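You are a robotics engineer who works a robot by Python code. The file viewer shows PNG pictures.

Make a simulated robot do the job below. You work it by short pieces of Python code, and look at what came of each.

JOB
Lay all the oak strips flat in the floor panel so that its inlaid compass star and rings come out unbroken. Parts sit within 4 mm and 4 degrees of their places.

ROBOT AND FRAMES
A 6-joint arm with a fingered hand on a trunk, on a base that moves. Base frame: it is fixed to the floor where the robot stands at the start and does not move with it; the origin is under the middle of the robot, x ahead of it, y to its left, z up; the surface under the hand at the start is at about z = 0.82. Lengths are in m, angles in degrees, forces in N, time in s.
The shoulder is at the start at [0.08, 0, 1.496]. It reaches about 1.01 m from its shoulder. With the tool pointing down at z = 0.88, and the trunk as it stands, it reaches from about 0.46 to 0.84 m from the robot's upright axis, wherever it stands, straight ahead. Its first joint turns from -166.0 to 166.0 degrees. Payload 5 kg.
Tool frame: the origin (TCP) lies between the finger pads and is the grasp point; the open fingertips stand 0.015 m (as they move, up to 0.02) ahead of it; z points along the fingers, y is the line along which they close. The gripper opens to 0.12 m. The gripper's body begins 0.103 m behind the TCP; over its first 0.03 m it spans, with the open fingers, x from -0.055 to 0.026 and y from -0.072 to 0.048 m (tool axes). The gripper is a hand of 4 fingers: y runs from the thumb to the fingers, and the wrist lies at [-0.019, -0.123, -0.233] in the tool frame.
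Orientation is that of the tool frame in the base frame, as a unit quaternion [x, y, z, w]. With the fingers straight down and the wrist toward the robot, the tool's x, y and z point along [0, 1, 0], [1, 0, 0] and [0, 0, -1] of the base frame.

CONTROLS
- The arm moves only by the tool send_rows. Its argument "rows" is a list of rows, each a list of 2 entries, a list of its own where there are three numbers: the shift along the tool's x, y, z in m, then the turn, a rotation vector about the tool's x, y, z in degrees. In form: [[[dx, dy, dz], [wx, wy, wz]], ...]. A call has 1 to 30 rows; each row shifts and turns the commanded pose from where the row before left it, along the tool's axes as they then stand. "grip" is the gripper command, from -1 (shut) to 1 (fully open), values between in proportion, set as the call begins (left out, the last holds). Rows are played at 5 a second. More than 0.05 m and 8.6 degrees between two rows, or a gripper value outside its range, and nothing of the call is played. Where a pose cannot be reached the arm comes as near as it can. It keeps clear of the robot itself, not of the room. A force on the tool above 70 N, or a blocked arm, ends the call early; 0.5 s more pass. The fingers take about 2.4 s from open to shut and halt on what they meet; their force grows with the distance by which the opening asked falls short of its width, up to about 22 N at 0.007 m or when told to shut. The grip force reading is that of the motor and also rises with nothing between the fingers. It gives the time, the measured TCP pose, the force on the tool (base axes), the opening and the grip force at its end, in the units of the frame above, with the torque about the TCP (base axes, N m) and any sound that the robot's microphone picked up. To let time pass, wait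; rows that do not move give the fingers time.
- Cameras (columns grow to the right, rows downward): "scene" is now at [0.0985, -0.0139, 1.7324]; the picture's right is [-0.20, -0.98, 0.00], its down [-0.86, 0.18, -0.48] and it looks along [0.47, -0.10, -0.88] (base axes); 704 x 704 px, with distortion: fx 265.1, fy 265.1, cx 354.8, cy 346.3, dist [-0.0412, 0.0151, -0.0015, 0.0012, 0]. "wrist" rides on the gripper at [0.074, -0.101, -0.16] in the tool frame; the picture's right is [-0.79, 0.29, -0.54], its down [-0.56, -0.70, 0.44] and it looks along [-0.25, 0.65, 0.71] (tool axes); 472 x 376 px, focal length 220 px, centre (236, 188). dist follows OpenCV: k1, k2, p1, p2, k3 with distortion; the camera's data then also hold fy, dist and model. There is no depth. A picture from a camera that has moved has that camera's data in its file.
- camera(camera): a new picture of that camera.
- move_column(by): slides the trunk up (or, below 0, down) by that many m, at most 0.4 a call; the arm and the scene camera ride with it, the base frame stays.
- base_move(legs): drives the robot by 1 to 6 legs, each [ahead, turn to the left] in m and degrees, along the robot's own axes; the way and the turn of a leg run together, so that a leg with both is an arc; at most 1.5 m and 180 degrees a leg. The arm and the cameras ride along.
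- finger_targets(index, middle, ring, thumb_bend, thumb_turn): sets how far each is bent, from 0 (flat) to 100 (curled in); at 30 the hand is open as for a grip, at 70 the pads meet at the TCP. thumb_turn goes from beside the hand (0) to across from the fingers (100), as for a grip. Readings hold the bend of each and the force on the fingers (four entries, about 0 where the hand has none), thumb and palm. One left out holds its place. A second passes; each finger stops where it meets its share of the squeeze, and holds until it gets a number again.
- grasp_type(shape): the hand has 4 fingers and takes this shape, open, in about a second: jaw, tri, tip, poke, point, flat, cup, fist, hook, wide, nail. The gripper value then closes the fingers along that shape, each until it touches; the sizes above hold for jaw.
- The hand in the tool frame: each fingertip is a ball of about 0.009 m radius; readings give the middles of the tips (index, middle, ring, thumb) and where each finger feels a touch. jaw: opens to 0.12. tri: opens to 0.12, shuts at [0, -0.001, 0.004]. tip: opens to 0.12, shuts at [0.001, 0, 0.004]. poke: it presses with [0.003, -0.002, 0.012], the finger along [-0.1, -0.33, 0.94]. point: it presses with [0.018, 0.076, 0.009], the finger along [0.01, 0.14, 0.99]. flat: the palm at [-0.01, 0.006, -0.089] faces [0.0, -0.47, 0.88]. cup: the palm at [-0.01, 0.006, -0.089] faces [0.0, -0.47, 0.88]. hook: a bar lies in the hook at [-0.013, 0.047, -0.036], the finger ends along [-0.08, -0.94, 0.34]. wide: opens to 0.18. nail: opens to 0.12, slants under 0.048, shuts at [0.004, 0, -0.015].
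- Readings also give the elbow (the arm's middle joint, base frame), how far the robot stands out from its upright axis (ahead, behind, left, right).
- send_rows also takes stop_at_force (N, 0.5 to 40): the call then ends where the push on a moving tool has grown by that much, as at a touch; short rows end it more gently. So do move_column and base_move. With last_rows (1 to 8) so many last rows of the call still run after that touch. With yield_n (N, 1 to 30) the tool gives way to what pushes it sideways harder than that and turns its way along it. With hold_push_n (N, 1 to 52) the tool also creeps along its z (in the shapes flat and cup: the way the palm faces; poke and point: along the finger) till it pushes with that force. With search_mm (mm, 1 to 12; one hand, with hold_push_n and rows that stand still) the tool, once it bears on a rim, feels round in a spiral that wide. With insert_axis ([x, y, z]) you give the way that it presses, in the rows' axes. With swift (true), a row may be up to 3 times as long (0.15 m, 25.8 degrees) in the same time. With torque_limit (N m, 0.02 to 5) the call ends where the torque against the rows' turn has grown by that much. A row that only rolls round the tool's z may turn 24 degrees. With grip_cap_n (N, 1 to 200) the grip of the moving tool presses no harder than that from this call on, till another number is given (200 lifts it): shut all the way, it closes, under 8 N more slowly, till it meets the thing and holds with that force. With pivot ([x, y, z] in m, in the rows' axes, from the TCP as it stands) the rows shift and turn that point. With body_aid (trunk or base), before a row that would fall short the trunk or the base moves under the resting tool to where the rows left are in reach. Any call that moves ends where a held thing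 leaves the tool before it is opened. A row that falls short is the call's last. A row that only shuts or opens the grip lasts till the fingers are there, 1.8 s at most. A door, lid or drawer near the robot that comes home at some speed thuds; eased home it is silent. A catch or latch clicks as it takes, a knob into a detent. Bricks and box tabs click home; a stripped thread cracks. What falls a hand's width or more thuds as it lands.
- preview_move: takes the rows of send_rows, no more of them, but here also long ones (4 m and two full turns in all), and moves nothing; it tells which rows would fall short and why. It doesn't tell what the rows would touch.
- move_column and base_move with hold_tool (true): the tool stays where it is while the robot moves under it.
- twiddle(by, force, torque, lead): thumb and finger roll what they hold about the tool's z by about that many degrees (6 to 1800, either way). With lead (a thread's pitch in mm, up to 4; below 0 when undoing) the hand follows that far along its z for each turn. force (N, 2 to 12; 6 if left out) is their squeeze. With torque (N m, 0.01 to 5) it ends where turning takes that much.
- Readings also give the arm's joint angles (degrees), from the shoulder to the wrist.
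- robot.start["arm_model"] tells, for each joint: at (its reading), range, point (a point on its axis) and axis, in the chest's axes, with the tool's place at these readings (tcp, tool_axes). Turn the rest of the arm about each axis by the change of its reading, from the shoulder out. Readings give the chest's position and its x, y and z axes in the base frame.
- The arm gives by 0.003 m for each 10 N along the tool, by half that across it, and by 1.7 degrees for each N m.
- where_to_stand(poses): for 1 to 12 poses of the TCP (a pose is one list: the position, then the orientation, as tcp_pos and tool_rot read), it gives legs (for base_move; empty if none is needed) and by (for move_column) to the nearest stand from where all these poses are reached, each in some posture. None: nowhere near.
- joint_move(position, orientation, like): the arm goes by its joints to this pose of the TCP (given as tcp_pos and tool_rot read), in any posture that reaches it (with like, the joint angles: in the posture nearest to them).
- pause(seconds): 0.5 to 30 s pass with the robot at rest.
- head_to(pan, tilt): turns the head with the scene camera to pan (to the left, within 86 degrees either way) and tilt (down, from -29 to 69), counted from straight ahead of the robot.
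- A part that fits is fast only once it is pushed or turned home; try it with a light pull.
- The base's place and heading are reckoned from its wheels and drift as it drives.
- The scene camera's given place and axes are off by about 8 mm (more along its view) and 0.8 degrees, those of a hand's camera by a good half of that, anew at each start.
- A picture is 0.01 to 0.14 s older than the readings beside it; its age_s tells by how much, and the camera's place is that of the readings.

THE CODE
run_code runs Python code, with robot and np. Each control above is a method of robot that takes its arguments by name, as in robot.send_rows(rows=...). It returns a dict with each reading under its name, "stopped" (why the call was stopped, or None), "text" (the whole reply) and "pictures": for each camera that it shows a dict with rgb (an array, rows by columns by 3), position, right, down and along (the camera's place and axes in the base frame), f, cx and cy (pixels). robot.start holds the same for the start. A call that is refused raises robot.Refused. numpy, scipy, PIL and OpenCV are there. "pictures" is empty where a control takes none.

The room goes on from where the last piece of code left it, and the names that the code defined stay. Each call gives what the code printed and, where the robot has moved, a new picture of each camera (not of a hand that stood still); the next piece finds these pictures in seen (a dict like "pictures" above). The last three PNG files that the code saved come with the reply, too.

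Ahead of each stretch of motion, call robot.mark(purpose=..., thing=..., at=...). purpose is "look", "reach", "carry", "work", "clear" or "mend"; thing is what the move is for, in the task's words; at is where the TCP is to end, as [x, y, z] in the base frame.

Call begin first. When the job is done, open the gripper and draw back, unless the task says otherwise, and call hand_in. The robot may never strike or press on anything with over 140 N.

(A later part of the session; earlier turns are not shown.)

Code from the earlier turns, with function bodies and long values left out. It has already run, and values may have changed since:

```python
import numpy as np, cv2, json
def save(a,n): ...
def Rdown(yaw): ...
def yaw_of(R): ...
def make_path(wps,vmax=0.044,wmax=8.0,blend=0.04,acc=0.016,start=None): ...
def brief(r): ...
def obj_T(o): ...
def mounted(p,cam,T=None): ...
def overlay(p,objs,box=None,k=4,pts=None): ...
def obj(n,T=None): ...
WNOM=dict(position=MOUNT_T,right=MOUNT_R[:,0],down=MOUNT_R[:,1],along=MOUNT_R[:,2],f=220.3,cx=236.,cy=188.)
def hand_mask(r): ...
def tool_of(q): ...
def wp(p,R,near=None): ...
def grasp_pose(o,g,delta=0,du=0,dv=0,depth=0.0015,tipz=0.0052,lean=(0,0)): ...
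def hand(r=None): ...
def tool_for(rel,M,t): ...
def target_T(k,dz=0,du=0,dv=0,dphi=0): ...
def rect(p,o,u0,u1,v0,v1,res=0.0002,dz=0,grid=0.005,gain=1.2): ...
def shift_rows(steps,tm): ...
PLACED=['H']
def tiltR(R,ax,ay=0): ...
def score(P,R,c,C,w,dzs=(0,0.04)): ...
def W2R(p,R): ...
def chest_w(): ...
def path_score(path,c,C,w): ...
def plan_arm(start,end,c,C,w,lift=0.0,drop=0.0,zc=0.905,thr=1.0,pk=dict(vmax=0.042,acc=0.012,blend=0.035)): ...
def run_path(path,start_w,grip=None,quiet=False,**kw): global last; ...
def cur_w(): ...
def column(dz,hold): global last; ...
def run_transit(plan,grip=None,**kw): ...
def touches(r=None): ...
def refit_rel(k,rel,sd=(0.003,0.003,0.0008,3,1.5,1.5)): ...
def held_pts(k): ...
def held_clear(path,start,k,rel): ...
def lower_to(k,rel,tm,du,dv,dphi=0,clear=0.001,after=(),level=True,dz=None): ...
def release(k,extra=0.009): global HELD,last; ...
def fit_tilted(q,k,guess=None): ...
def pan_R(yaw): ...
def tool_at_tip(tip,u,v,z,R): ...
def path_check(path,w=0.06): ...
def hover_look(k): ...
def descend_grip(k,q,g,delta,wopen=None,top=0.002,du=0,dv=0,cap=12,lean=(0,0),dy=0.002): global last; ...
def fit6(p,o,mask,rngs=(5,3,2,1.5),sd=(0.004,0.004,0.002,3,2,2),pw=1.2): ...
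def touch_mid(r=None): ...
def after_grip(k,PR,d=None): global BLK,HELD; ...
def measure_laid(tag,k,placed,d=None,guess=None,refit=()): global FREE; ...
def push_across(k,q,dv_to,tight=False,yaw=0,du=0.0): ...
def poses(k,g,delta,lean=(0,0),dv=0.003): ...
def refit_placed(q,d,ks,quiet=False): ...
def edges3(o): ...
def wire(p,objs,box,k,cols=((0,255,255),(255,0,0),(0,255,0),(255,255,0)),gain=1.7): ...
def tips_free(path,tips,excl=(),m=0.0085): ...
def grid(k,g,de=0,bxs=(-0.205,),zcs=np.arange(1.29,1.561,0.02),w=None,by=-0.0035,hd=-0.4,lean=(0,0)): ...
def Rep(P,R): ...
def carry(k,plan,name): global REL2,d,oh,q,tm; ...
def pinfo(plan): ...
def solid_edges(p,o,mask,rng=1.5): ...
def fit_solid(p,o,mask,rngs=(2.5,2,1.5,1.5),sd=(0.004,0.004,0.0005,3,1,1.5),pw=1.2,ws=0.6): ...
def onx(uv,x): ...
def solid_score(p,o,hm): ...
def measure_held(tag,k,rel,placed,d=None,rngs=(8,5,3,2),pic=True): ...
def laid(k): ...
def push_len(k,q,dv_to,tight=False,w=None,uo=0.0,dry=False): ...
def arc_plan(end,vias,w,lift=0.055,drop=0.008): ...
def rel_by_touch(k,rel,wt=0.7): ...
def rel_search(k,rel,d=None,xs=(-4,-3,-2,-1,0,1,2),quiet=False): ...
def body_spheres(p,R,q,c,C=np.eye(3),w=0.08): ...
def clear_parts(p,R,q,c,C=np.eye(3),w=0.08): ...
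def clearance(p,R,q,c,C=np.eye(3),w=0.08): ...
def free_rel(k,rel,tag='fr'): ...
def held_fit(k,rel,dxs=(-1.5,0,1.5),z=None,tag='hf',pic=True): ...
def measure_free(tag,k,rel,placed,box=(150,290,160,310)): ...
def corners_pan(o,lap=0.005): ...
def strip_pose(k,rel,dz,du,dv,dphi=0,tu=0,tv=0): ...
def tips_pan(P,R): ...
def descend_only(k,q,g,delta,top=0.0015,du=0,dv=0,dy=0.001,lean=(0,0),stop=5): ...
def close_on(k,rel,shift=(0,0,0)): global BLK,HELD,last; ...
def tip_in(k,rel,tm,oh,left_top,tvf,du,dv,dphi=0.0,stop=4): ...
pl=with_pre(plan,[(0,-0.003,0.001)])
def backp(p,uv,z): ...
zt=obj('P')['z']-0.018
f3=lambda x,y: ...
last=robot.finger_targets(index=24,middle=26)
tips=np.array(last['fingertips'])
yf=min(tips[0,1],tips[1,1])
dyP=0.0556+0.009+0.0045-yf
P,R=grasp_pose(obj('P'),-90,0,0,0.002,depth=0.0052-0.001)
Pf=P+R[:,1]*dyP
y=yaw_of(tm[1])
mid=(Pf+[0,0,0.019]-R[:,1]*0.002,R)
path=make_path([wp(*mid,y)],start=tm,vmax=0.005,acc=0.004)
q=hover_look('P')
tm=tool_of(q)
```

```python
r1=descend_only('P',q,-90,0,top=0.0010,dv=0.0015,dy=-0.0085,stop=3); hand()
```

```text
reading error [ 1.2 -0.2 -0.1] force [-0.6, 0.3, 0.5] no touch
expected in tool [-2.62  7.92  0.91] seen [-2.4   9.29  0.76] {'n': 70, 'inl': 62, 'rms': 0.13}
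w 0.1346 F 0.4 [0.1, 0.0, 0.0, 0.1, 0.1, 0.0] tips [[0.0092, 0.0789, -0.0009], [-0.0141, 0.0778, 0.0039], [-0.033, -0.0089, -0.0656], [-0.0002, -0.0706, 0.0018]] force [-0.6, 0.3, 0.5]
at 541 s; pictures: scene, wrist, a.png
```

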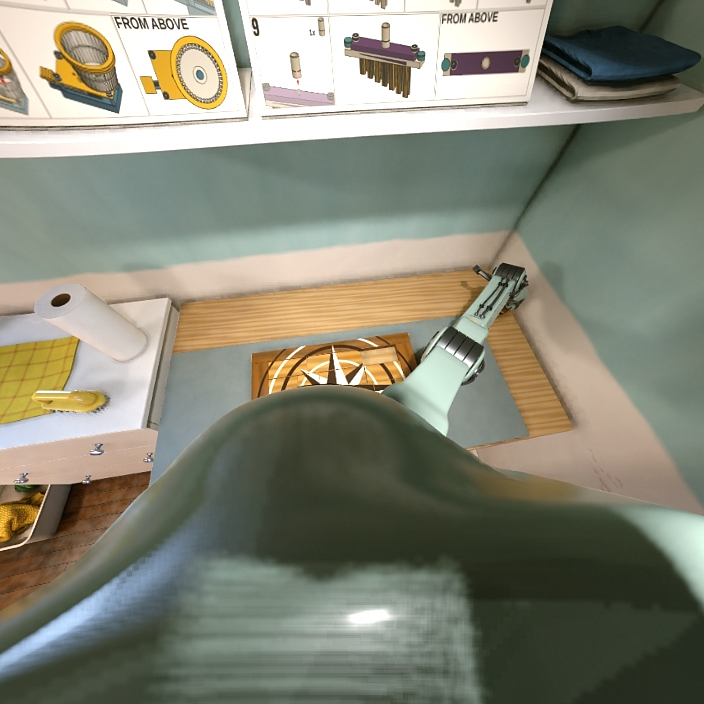

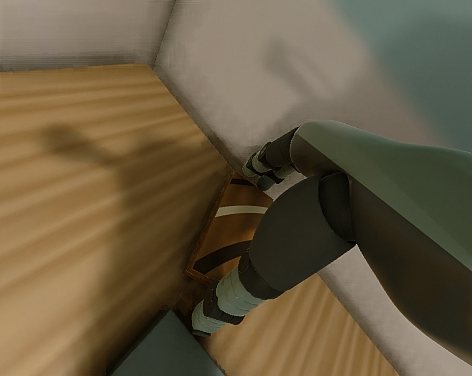

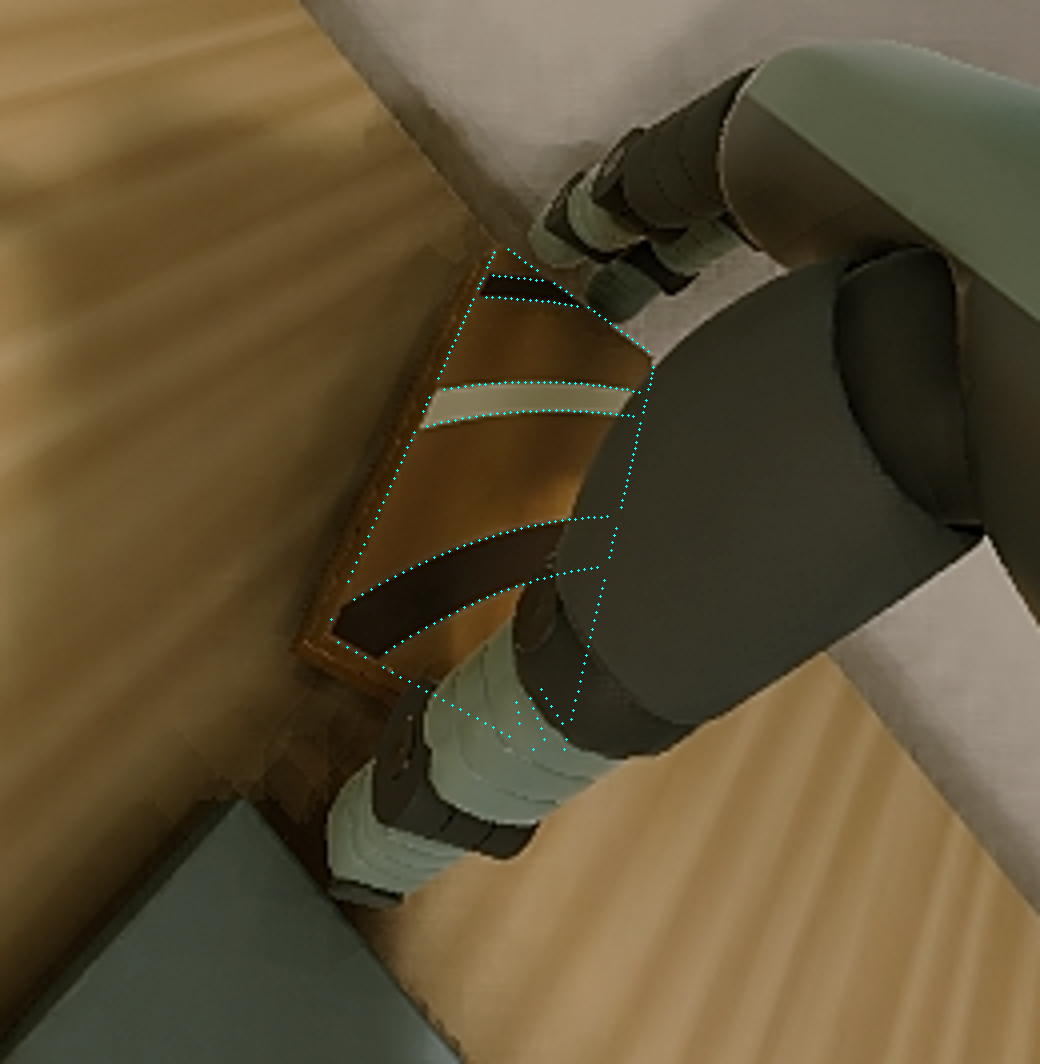

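```python
REL=close_on('P',r1); print(last['bend'])
```

```text
w 0.1077 F 11.5 [6.2, 4.6, 0.0, 0.1, 11.1, 0.0] tips [[0.0109, 0.0624, 0.0044], [-0.0112, 0.0631, 0.0049], [-0.0324, -0.008, -0.0729], [0.0001, -0.0646, 0.0038]] force [-0.4, -0.6, 1.1]
touch: [[0.0112, 0.0553, 0.0033], [-0.011, 0.0555, 0.0054], -, [0.0002, -0.0569, 0.0032]]
-1.5 {'n': 41, 'inl': 36, 'rms': 0.47} 25 [-2.71 -0.39  0.79] 20.7 [-0.8  0.4] touch mid -0.7
0 {'n': 43, 'inl': 42, 'rms': 0.38} 25 [-2.49 -0.49  0.66] 21.0 [-0.7  0.4] touch mid -0.7
1.5 {'n': 43, 'inl': 38, 'rms': 0.31} 25 [-2.37 -0.55  0.59] 21.2 [-0.6  0.4] touch mid -0.7
[35.0, 34.0, 99.0, 33.0, 98.0]
at 543 s; pictures: scene, wrist, a.png
```

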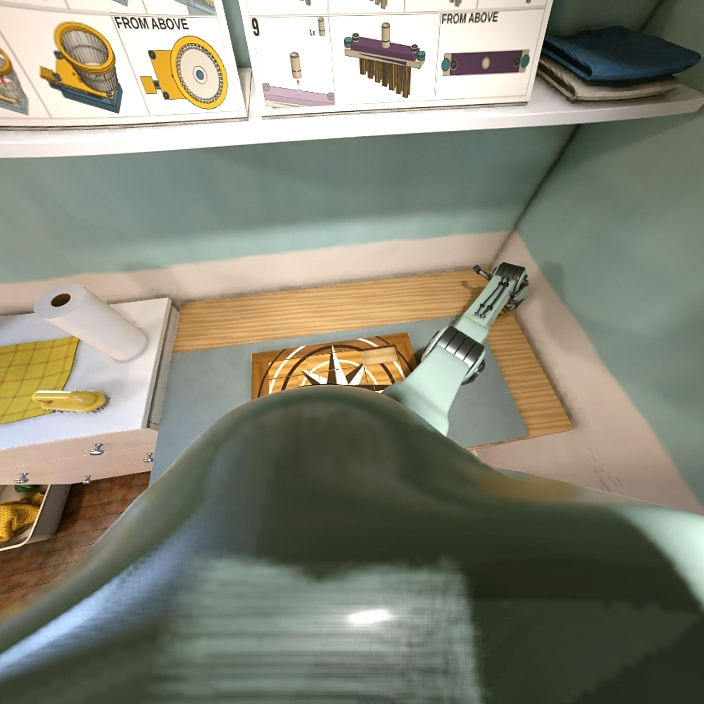

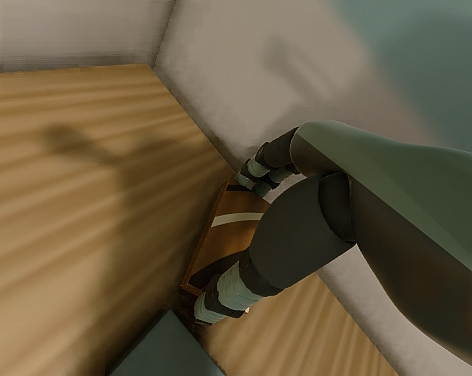

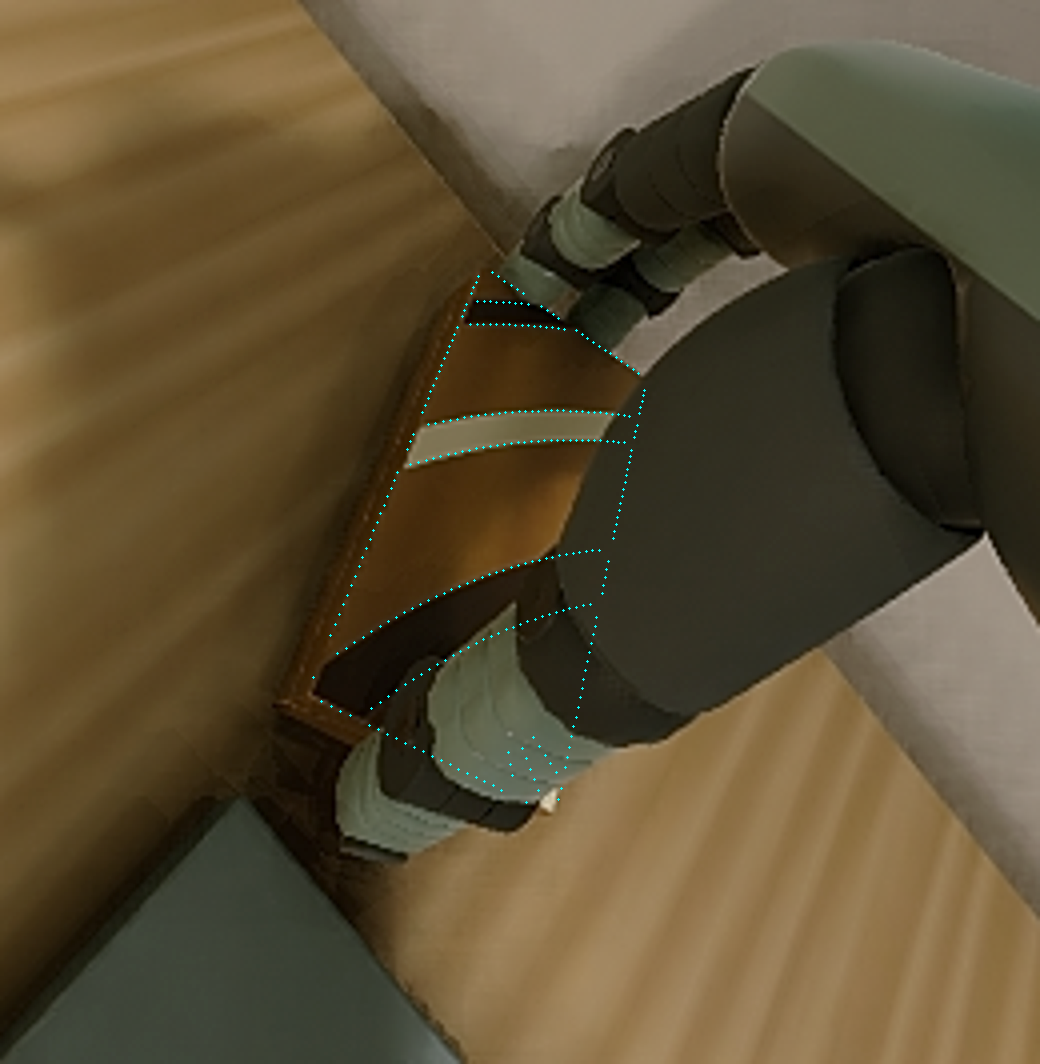

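```python
end=tool_for(REL,*target_T('P',0.026,-0.0007,-0.002))
st=cur_w(); c,C=chest_w(); dz=0.072
s_,path,how=plan_arm((st[0]+[0,0,dz],st[1]),end,c+[0,0,dz],C,0.11,0.0,0.015)
hc=held_clear(path,(st[0]+[0,0,dz],st[1]),'P',REL); print(s_,how,len(path),hc,path_score(path,c+[0,0,dz],C,0.11).round(0))
assert s_>3 and hc.min()>6
robot.mark(purpose='carry',thing='last oak strip, for the right end of the far row',at=Rep(*tool_for(REL,*target_T('P',0.014,0,0))))
column(dz,False); hand()
assert last['gripper_width']>0.1 and last['finger forces'][4]>6
st=cur_w(); c,C=chest_w(); s_,path,how=plan_arm(st,end,c,C,0.11,0.0,0.015); print(s_,how,len(path)); assert s_>3
run_path(path,st)
hand(); print(touches())
d,q,tm,REL2,oh=measure_free('hovP','P',REL,PLACED)
for k_,v_ in corners_pan(oh).items(): print(k_,v_)
refit_placed(q,d,PLACED)
save(overlay(q,[oh]+[obj(n) for n in PLACED+['PAN']],k=3),'a.png')
```

```text
9.480537707028162 (0, 0, 0.5) 15 [286. 267. 237. 197. 158. 118.  80.  44.  27.  26.  25.  24.  22.  14.   8.] [11. 16. 21. 26. 31. 34. 32. 28. 25. 21. 17. 13. 10.  9. 10.]
{'t': 544.2, 'stopped': None, 'tcp_pos': [0.5451, -0.6368, 0.9121], 'wrist_force': [-0.3, -0.1, -0.6], 'gripper_width': 0.1079, 'grasp_force': 12.0, 'joint angles': [50.5, 49.6, 0.0, 38.2, -15.2, -53.8, 24.7], 'robot x, y, heading': [-0.0183, -0.0052, -0.4], 'chest position': [-0.0158, -0.0049, 1.4314]} yaw -70.55
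    ['touch: [[0.011, 0.0546, 0.0028], [-0.0107, 0.0555, 0.0052], -, [0.0009, -0.0556, 0.0028]]']
w 0.1079 F 12.0 [6.7, 4.3, 0.0, 0.1, 10.8, 0.0] tips [[0.0116, 0.062, 0.0057], [-0.0112, 0.0631, 0.0049], [-0.0332, -0.0043, -0.078], [-0.0003, -0.0631, 0.004]] force [-0.3, -0.1, -0.6]
9.187631103502255 (0, 0, 0.5) 15
{'t': 547.5, 'stopped': None, 'tcp_pos': [0.4302, -0.1807, 0.8878], 'wrist_force': [-0.2, -0.5, -1.9], 'gripper_width': 0.1078, 'grasp_force': 12.1, 'joint angles': [8.0, -1.3, 0.0, 114.4, -38.5, -104.8, 71.2], 'robot x, y, heading': [-0.0183, -0.0052, -0.4], 'chest position': [-0.0162, -0.0045, 1.4314]} yaw -92.64
    ['touch: [[0.0111, 0.0551, 0.0037], [-0.0116, 0.0546, 0.0045], -, [-0.0002, -0.0563, 0.0042]]', "joints allow a turn about the tool's z of: [10.0, -150.0]"]
w 0.1078 F 12.1 [6.0, 4.1, 0.0, 0.0, 9.9, 0.0] tips [[0.0106, 0.061, 0.0052], [-0.0113, 0.0614, 0.0053], [-0.0332, -0.0043, -0.078], [0.0003, -0.064, 0.0041]] force [-0.2, -0.5, -1.9]
touch: [[0.0111, 0.0551, 0.0037], [-0.0116, 0.0546, 0.0045], -, [-0.0002, -0.0563, 0.0042]]
hovP cam [-1.57 -0.57 -0.53  0.22  0.2  -0.11] {'n': 725, 'inl': 663, 'rms': 0.28} | held {'n': 31, 'inl': 31, 'rms': 0.08} 
   in tool [-2.73 -1.02  0.66] off place (du dv dz dphi tu tv) [-0.37 -6.15 26.51  0.37  0.24  0.33]
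   tips in panel [[205.8, 120.1, 22.1], [205.7, 98.2, 22.0], [80.6, 112.4, 22.9]]
near_top [[88.1, 79.6, 26.7], [199.2, 80.3, 26.1]]
near_ledge [[88.1, 79.7, 17.7], [199.1, 80.4, 17.1]]
near_bot [[88.0, 84.7, 8.7], [199.0, 85.4, 8.1]]
far_top [[87.8, 135.8, 26.9], [198.8, 136.5, 26.3]]
far_bot [[87.7, 135.8, 8.9], [198.7, 136.6, 8.3]]
    K [1.27 0.3  0.34] -> [1.44 0.16 0.63] {'n': 101, 'inl': 90, 'rms': 0.17}
    C [ 0.48 -1.1  -0.04] -> [ 0.66 -0.06 -0.23] {'n': 108, 'inl': 106, 'rms': 0.23}
    I [ 0.61 -1.5  -0.11] -> [ 0.5  -1.54 -0.04] {'n': 86, 'inl': 80, 'rms': 0.31}
    T [-0.92 -1.88  0.06] -> [-0.79 -1.88  0.18] {'n': 71, 'inl': 71, 'rms': 0.13}
at 548 s; pictures: scene, wrist, b.png, a.png
```

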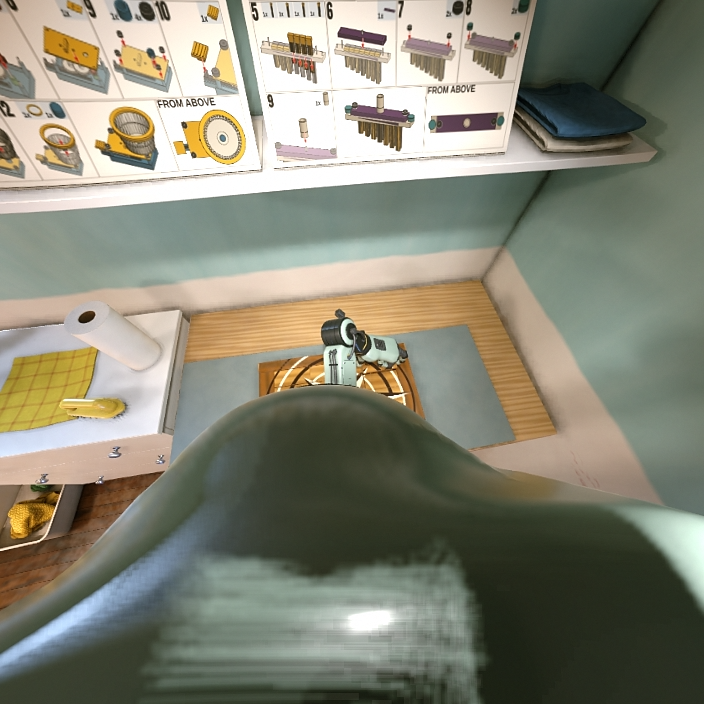

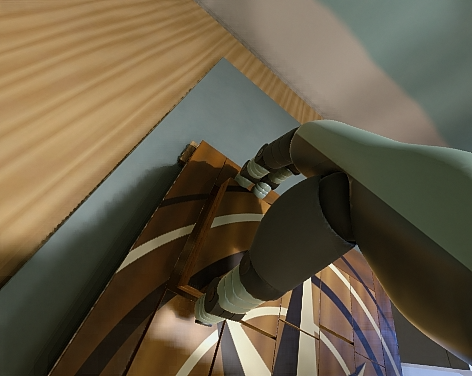

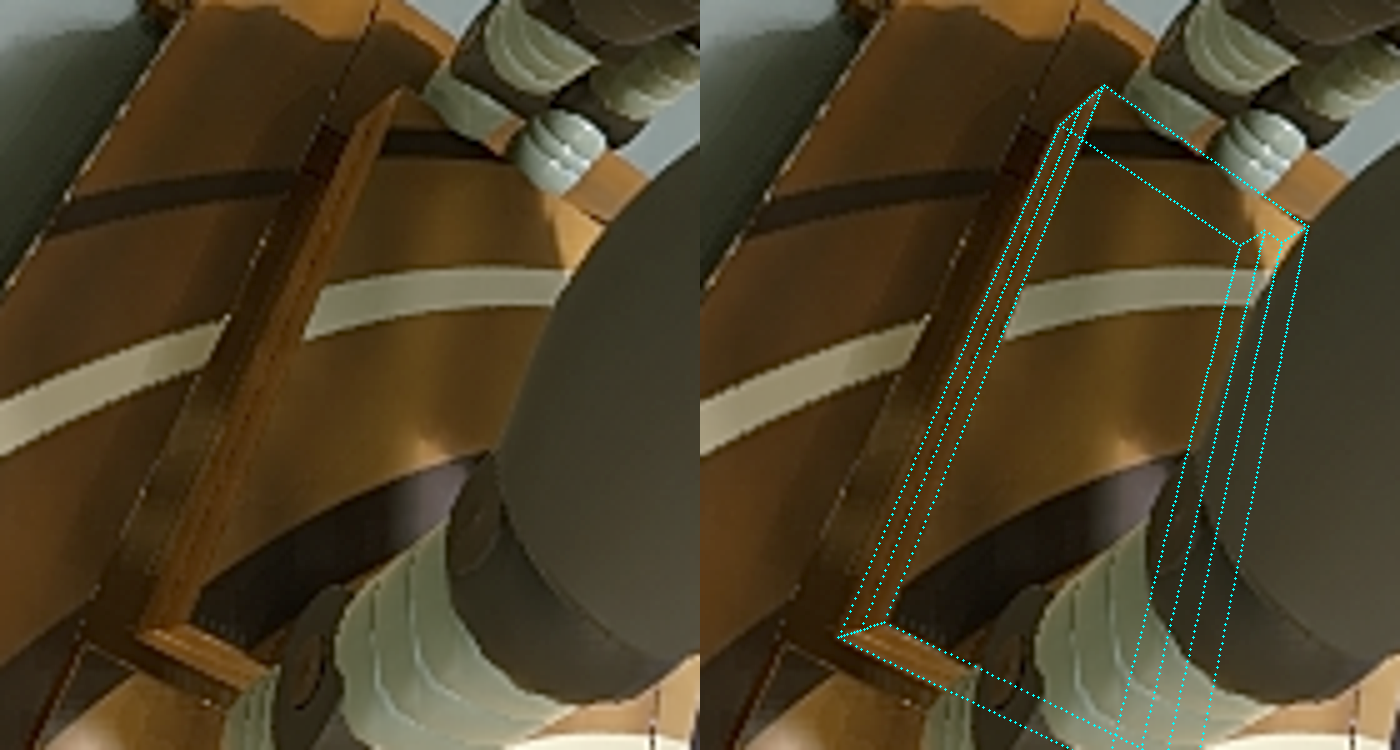

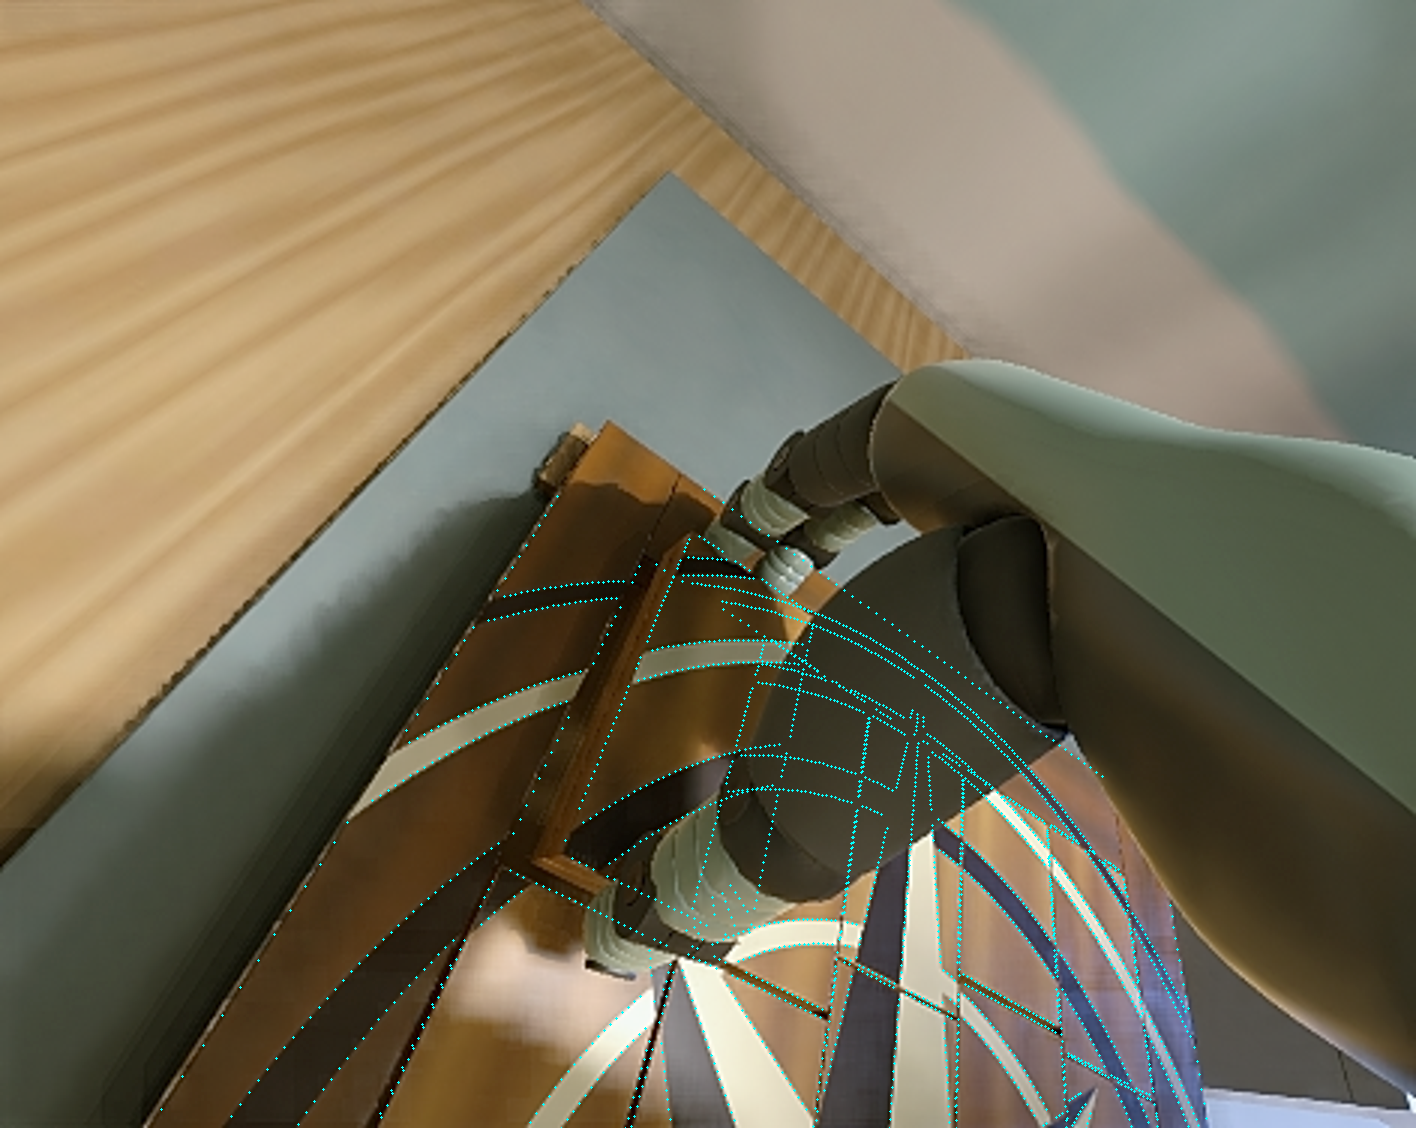

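```python
B_=strip_pose('P',REL2,20.6,-0.6,-2.3,0.1,0,0); y=yaw_of(tm[1])
path=make_path([wp(*B_,y)],start=tm,vmax=0.004,acc=0.003)
run_path(path,tm,stop_at_force=3); print(touches(),last['finger forces'])
d,q,tm,REL2,oh=measure_free('lowP','P',REL2,PLACED)
for k_,v_ in corners_pan(oh).items(): print(k_,v_)
```

```text
{'t': 548.4, 'stopped': None, 'tcp_pos': [0.4352, -0.1804, 0.8825], 'wrist_force': [-0.2, -0.2, -0.5], 'gripper_width': 0.1078, 'grasp_force': 12.2, 'joint angles': [7.5, -0.8, 0.0, 112.5, -38.9, -104.2, 72.6], 'robot x, y, heading': [-0.0183, -0.0052, -0.4], 'chest position': [-0.0174, -0.0039, 1.4302]} yaw -92.86
    ['touch: [[0.0112, 0.0548, 0.0036], [-0.0112, 0.0544, 0.0047], -, [0.0, -0.0575, 0.004]]', "joints allow a turn about the tool's z of: [20.0, -150.0]"]
touch: [[0.0112, 0.0548, 0.0036], [-0.0112, 0.0544, 0.0047], -, [0.0, -0.0575, 0.004]] [6.0, 4.2, 0.0, 0.0, 10.1, 0.1]
lowP cam [-1.79 -0.43 -1.53  0.11  0.35 -0.08] {'n': 671, 'inl': 612, 'rms': 0.25} | held {'n': 35, 'inl': 35, 'rms': 0.12} 
   in tool [-2.75 -1.05  0.68] off place (du dv dz dphi tu tv) [-0.93 -1.11 19.8  -0.07  0.33 -0.05]
   tips in panel [[205.4, 124.7, 15.8], [205.2, 102.8, 15.9], [80.1, 117.8, 15.7]]
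near_top [[87.4, 85.1, 19.6], [198.4, 85.0, 19.7]]
near_ledge [[87.4, 85.1, 10.6], [198.4, 85.0, 10.7]]
near_bot [[87.4, 90.2, 1.6], [198.4, 90.1, 1.7]]
far_top [[87.4, 141.2, 19.9], [198.5, 141.1, 20.0]]
far_bot [[87.4, 141.3, 1.9], [198.5, 141.2, 2.0]]
at 548 s; pictures: scene, wrist, b.png
```

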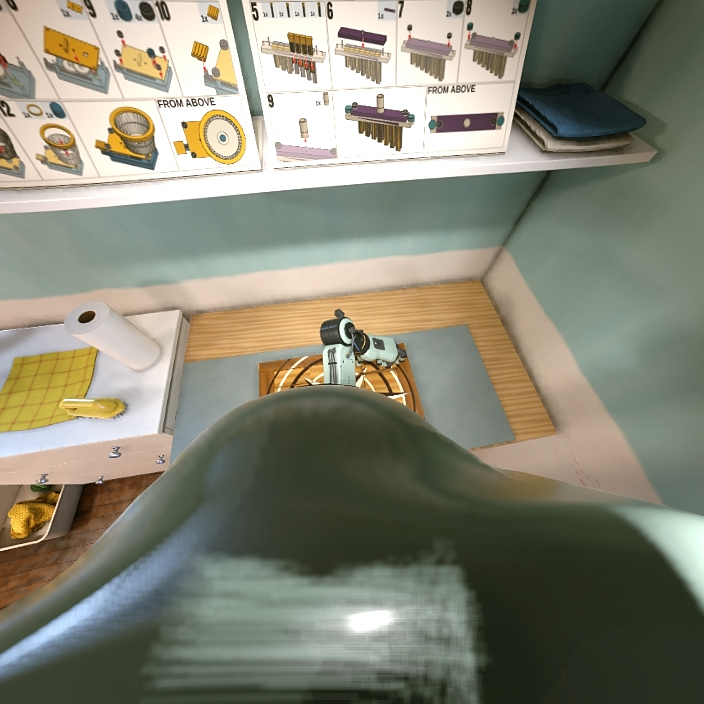

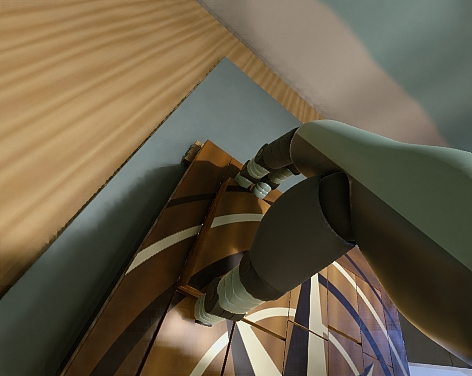

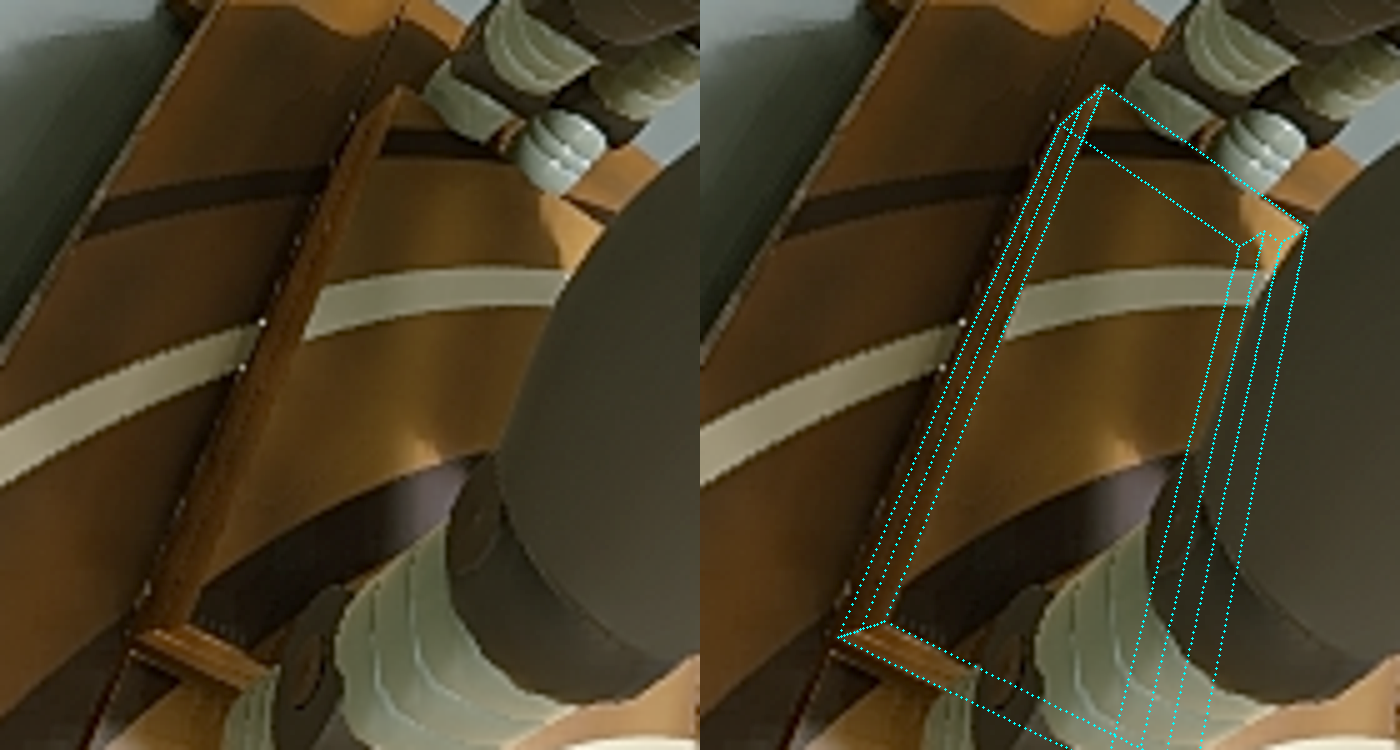

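```python
last=robot.send_rows(rows=shift_rows([(0.0001,-0.0003,-0.0012),(0.0001,0,-0.0018),(0,0,-0.0018),(0,0.0005,-0.0008),(0,0.0007,0)],tm),stop_at_force=3); brief(last); print(touches(),last['finger forces'])
d,q,tm,REL2,oh=measure_free('lowP','P',REL2,PLACED)
for k_,v_ in corners_pan(oh).items(): print(k_,v_)
```

```text
{'t': 549.7, 'stopped': None, 'tcp_pos': [0.4371, -0.1801, 0.8764], 'wrist_force': [-0.4, -1.4, 0.2], 'gripper_width': 0.1078, 'grasp_force': 11.9, 'joint angles': [7.4, -0.8, 0.0, 111.5, -38.8, -103.5, 73.3], 'robot x, y, heading': [-0.0183, -0.0052, -0.4], 'chest position': [-0.0176, -0.004, 1.4302]} yaw -92.86
    ['touch: [[0.0105, 0.0552, 0.0033], [-0.0116, 0.0549, 0.006], -, [0.0003, -0.0571, 0.0041]]', "joints allow a turn about the tool's z of: [20.0, -160.0]"]
touch: [[0.0105, 0.0552, 0.0033], [-0.0116, 0.0549, 0.006], -, [0.0003, -0.0571, 0.0041]] [6.2, 4.2, 0.1, 0.0, 9.9, 0.1]
lowP cam [-1.98  0.02 -1.78  0.17  0.24 -0.06] {'n': 651, 'inl': 609, 'rms': 0.24} | held {'n': 54, 'inl': 53, 'rms': 0.1} 
   in tool [-2.73 -1.13  0.7 ] off place (du dv dz dphi tu tv) [-1.59 -0.04 13.94 -0.22  0.12 -0.24]
   tips in panel [[204.8, 125.8, 10.0], [204.6, 103.8, 10.1], [79.5, 118.9, 9.9]]
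near_top [[86.6, 86.3, 13.7], [197.7, 85.9, 14.1]]
near_ledge [[86.7, 86.3, 4.7], [197.7, 85.9, 5.1]]
near_bot [[86.7, 91.3, -4.3], [197.8, 90.9, -3.9]]
far_top [[86.8, 142.4, 13.8], [197.9, 142.0, 14.2]]
far_bot [[86.9, 142.5, -4.2], [198.0, 142.1, -3.8]]
at 550 s; pictures: scene, wrist, b.png
```

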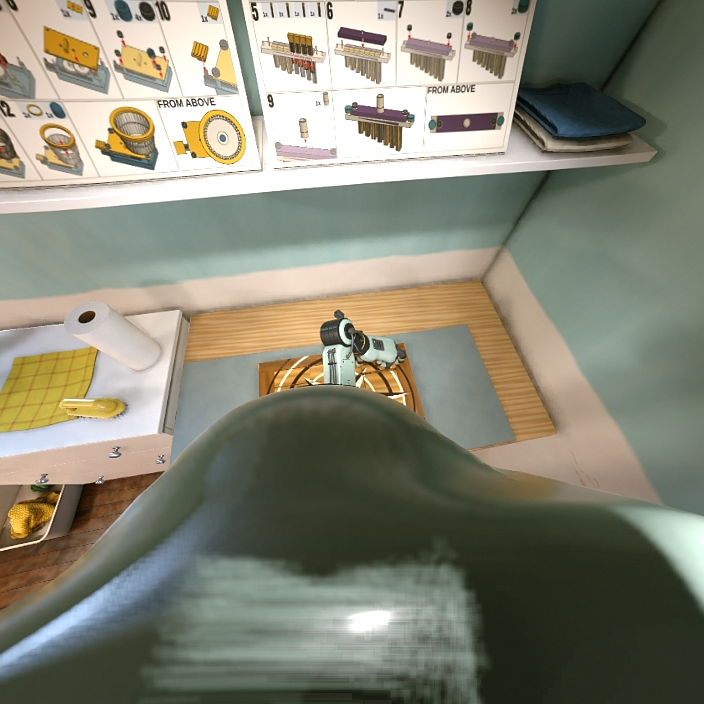

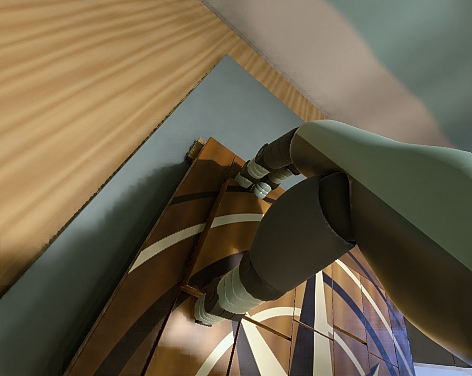

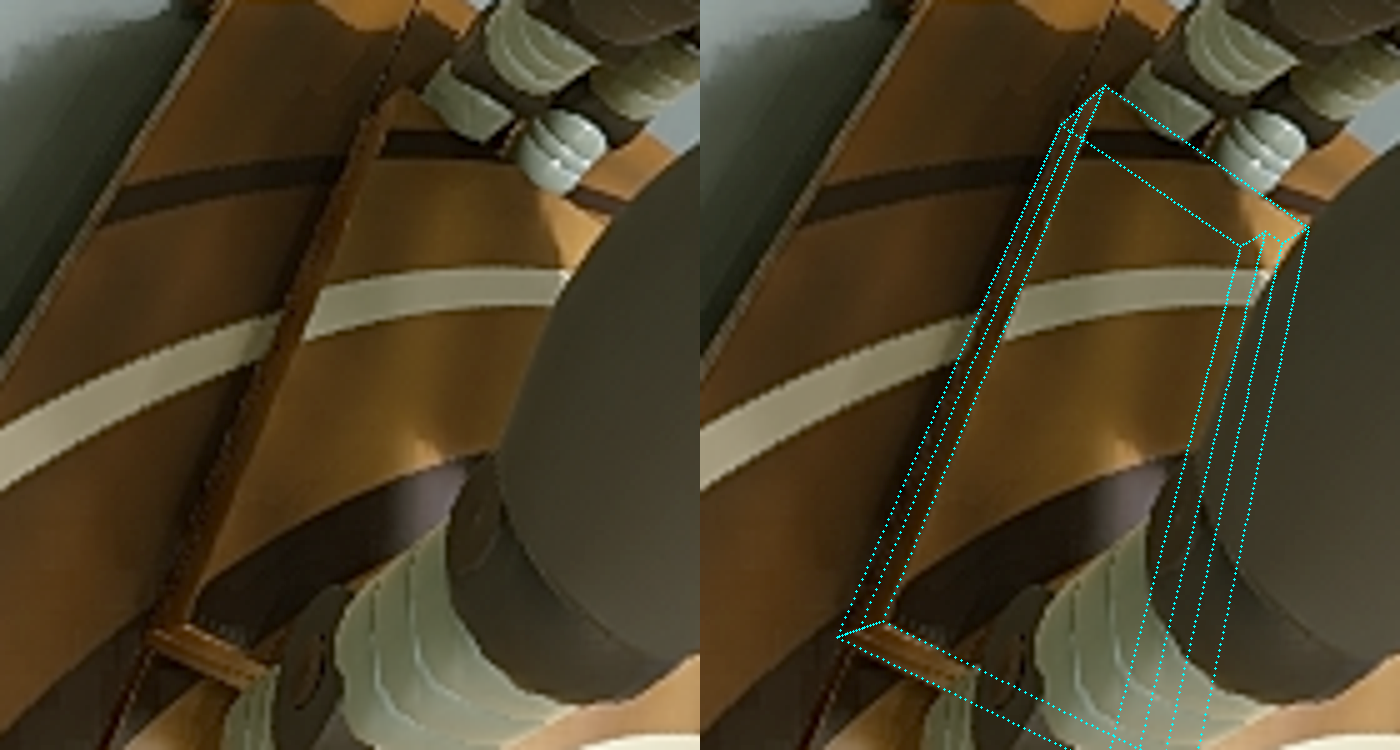

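```python
q=release('P')
tm=tool_of(q); print(tips_pan(*tm).tolist(), last.get('sound'), last['text'][-300:])
save(rect(q,obj('PAN'),0.04,0.23,0.06,0.17,res=0.00016,grid=0.005,gain=2.0),'b.png')
```

```text
w 0.1193 F 0.0 [0.0, 0.1, 0.0, 0.0, 0.0, 0.0] tips [[0.0112, 0.0693, 0.0043], [-0.0107, 0.0693, 0.0037], [-0.0334, -0.0091, -0.0662], [0.0012, -0.0689, 0.0018]] force [-0.2, 0.4, -0.2]
no touch
laidP189 P flat [-0.22 -0.35 -0.43] {'n': 141, 'inl': 138, 'rms': 0.17} | free [ 0.03 -0.57 -0.35 -0.39 -1.07 -0.01] {'n': 143, 'inl': 139, 'rms': 0.16}
   cam [-2.06  0.02 -1.63  0.16  0.2  -0.07] {'n': 702, 'inl': 659, 'rms': 0.22}
[[212.9, 126.7, 11.4], [212.3, 104.8, 12.1], [74.5, 120.3, 12.6]] None -160.0]
trunk travel left (down, up): [-0.711, 0.129]
robot x, y, heading: [-0.0183, -0.0052, -0.4]
stands out: [0.552, 0.296, 0.338, 0.338]
chest position: [-0.0175, -0.0039, 1.4302]
chest axes: [[1.0, -0.0051, 0.0], [0.0051, 1.0, 0.0], [0.0, 0.0, 1.0]]
head pan, tilt: [-11.5, 61.6]
stops so far: 3
at 551 s; pictures: scene, wrist, a.png, b.png
```

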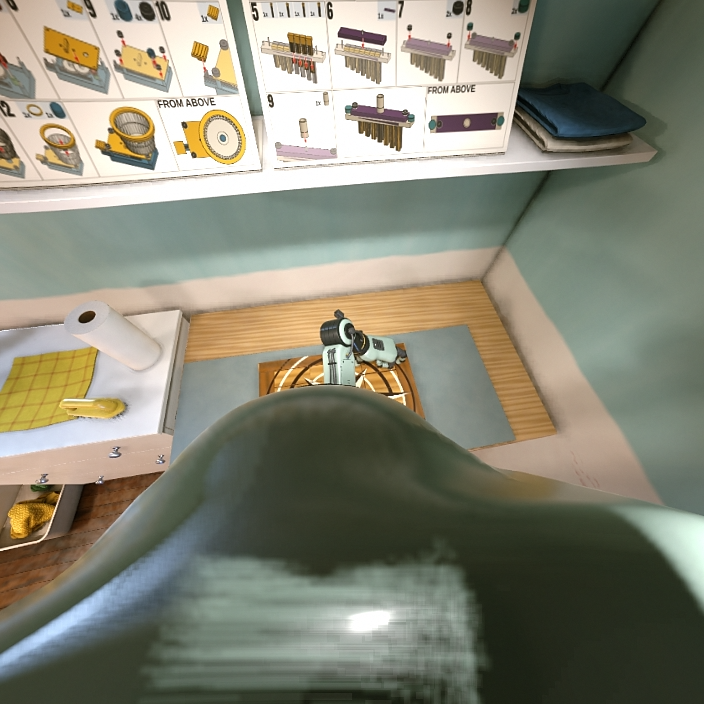

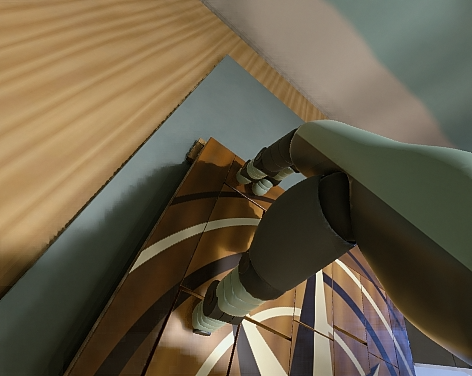

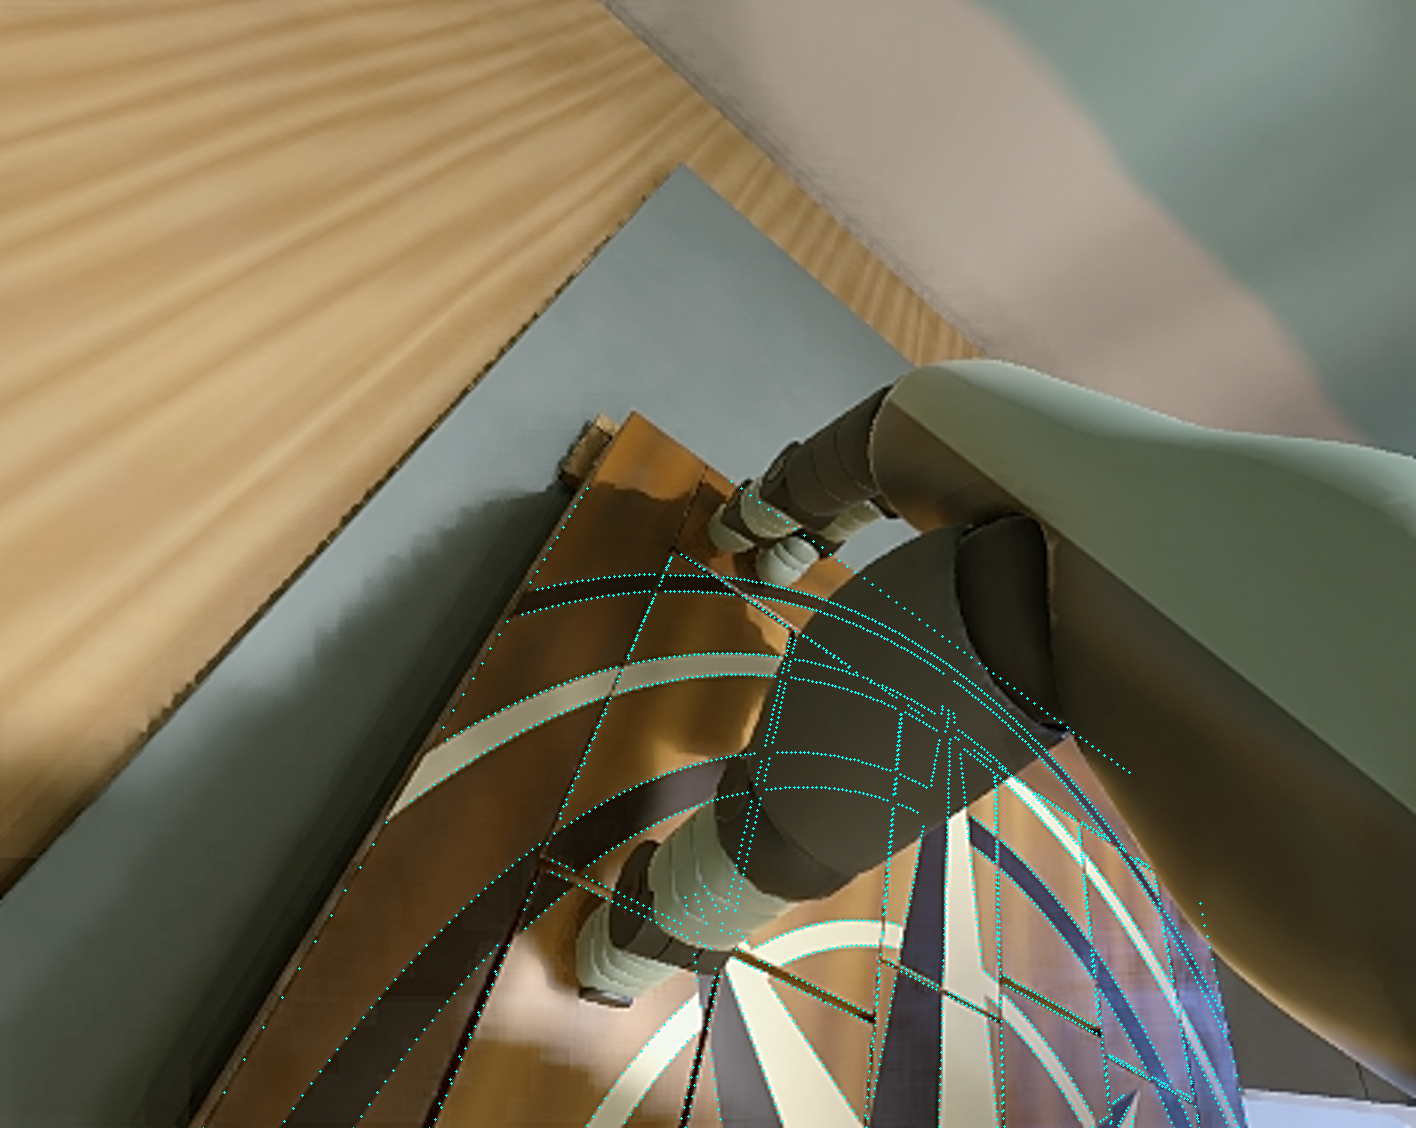

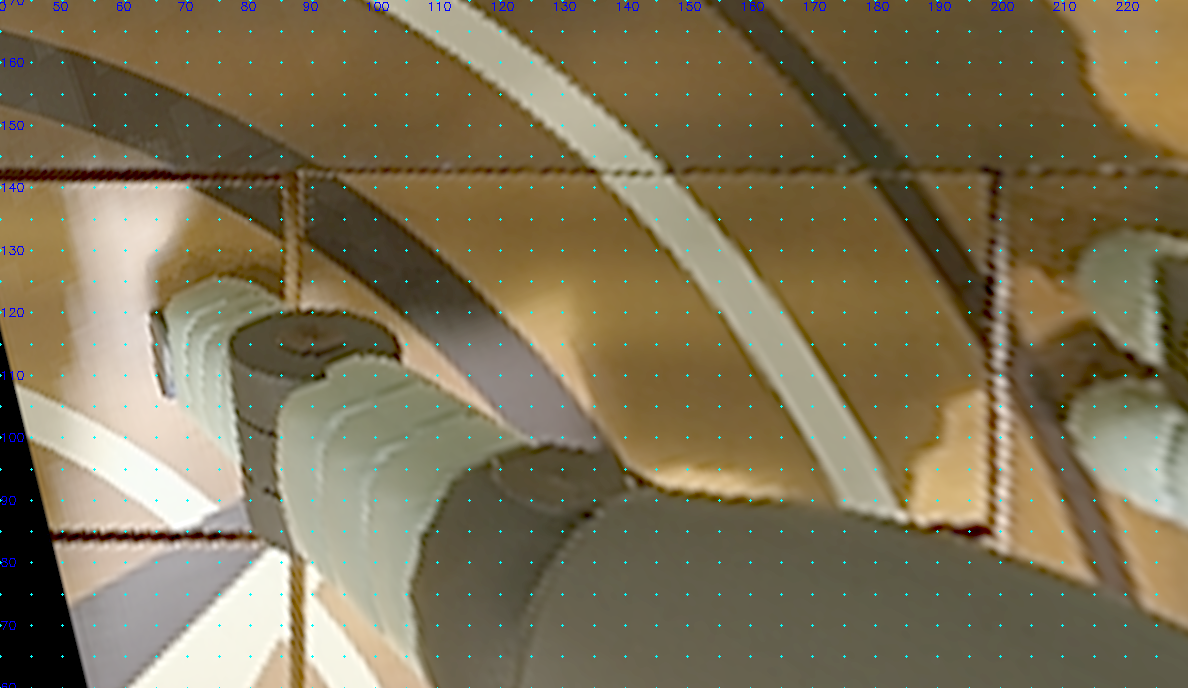

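```python
wn=mounted(WNOM,'wrist'); hm=hand_mask(last); c,C=chest_w(); Mp,tp=obj_T(obj('PAN'))
G=np.array([tp+Mp@np.array([u,v,0]) for u in np.linspace(-0.205,0.205,15) for v in np.linspace(-0.148,0.148,11)])
def vis_frac(P,R):
    X=(G-P)@R-np.array(wn['position']); z=X@np.array(wn['along']); u=X@np.array(wn['right'])/z*wn['f']+wn['cx']; v=X@np.array(wn['down'])/z*wn['f']+wn['cy']
    ok=(z>0)&(u>3)&(u<468)&(v>3)&(v<372); ok[ok]&=~hm[v[ok].astype(int),u[ok].astype(int)]; return ok.mean(),np.median(np.linalg.norm(X,axis=1))
res=[]; st=cur_w()
for x in np.arange(0.3,0.56,0.04):
  for y in np.arange(-0.45,0.01,0.05):
    for z in(0.98,1.03,1.08,1.13):
      for yw in(-60,-30,0,20,40,60):
        P=np.array([x,y,z]); R=Rdown(yw); f,dist=vis_frac(P,R)
        if f>0.93:
            s=score(P,R,c,C,0.12,(0,))
            if s>4: res.append((round(f,2),round(dist,3),round(float(s),1),P.round(2).tolist(),yw))
res.sort(key=lambda r:(-r[0],r[4],r[1])); print(len(res)); 
for r in res[:12]: print(r)
print(sorted(res,key=lambda r:(r[4],-r[0]))[:8])
```

```text
0
[]
at 551 s; pictures: none, as the robot has not moved
```

```python
print(hm.dtype,hm.mean(),wn['position'],wn['along'])
res=[]
for x in np.arange(0.3,0.66,0.05):
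  for y in np.arange(-0.45,0.3,0.05):
    for z in(0.98,1.05,1.12,1.18):
      for yw in(-90,-60,-30,0,30,60,90):
       for tx in(0,-20):
        P=np.array([x,y,z]); R=tiltR(Rdown(yw),tx); f,dist=vis_frac(P,R)
        if f>0.85:
            s=score(P,R,c,C,0.12,(0,))
            if s>4: res.append((round(f,2),round(dist,3),round(float(s),1),P.round(2).tolist(),yw,tx))
res.sort(key=lambda r:(-r[0],r[4],r[1])); print(len(res)); 
for r in res[:14]: print(r)
print(sorted(res,key=lambda r:(r[4],-r[0]))[:8])
```

```text
bool 0.23876442481067436 [ 0.07315936 -0.10062647 -0.15973199] [-0.25337687  0.65031097  0.71616745]
0
[]
at 551 s; pictures: none, as the robot has not moved
```

```python
print(vis_frac(*tm), wn['f'],wn['cx'],wn['cy'])
allr=[]
for x in np.arange(0.25,0.66,0.05):
  for y in np.arange(-0.45,0.3,0.05):
    for z in(0.98,1.05,1.12,1.18):
      for yw in(-90,-60,-30,0,30,60,90):
       for tx in(-20,0,20,35):
        P=np.array([x,y,z]); R=tiltR(Rdown(yw),tx); f,dist=vis_frac(P,R); allr.append((round(f,2),round(dist,3),P.round(2).tolist(),yw,tx))
allr.sort(key=lambda r:-r[0]); n=0; print(allr[:3])
for r in allr[:3000]:
    s=score(np.array(r[2]),tiltR(Rdown(r[3]),r[4]),c,C,0.12,(0,))
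    if s>4:
        print(r,round(s,1)); n+=1
        if n>24: break
```

```text
(np.float64(0.23030303030303031), np.float64(0.2982855740490733)) 220.3 236.0 188.0
[(np.float64(1.0), np.float64(0.641), [0.25, -0.45, 1.05], 60, -20), (np.float64(1.0), np.float64(0.677), [0.25, -0.45, 1.12], 60, -20), (np.float64(1.0), np.float64(0.712), [0.25, -0.45, 1.18], 60, -20)]
at 551 s; pictures: none, as the robot has not moved
```

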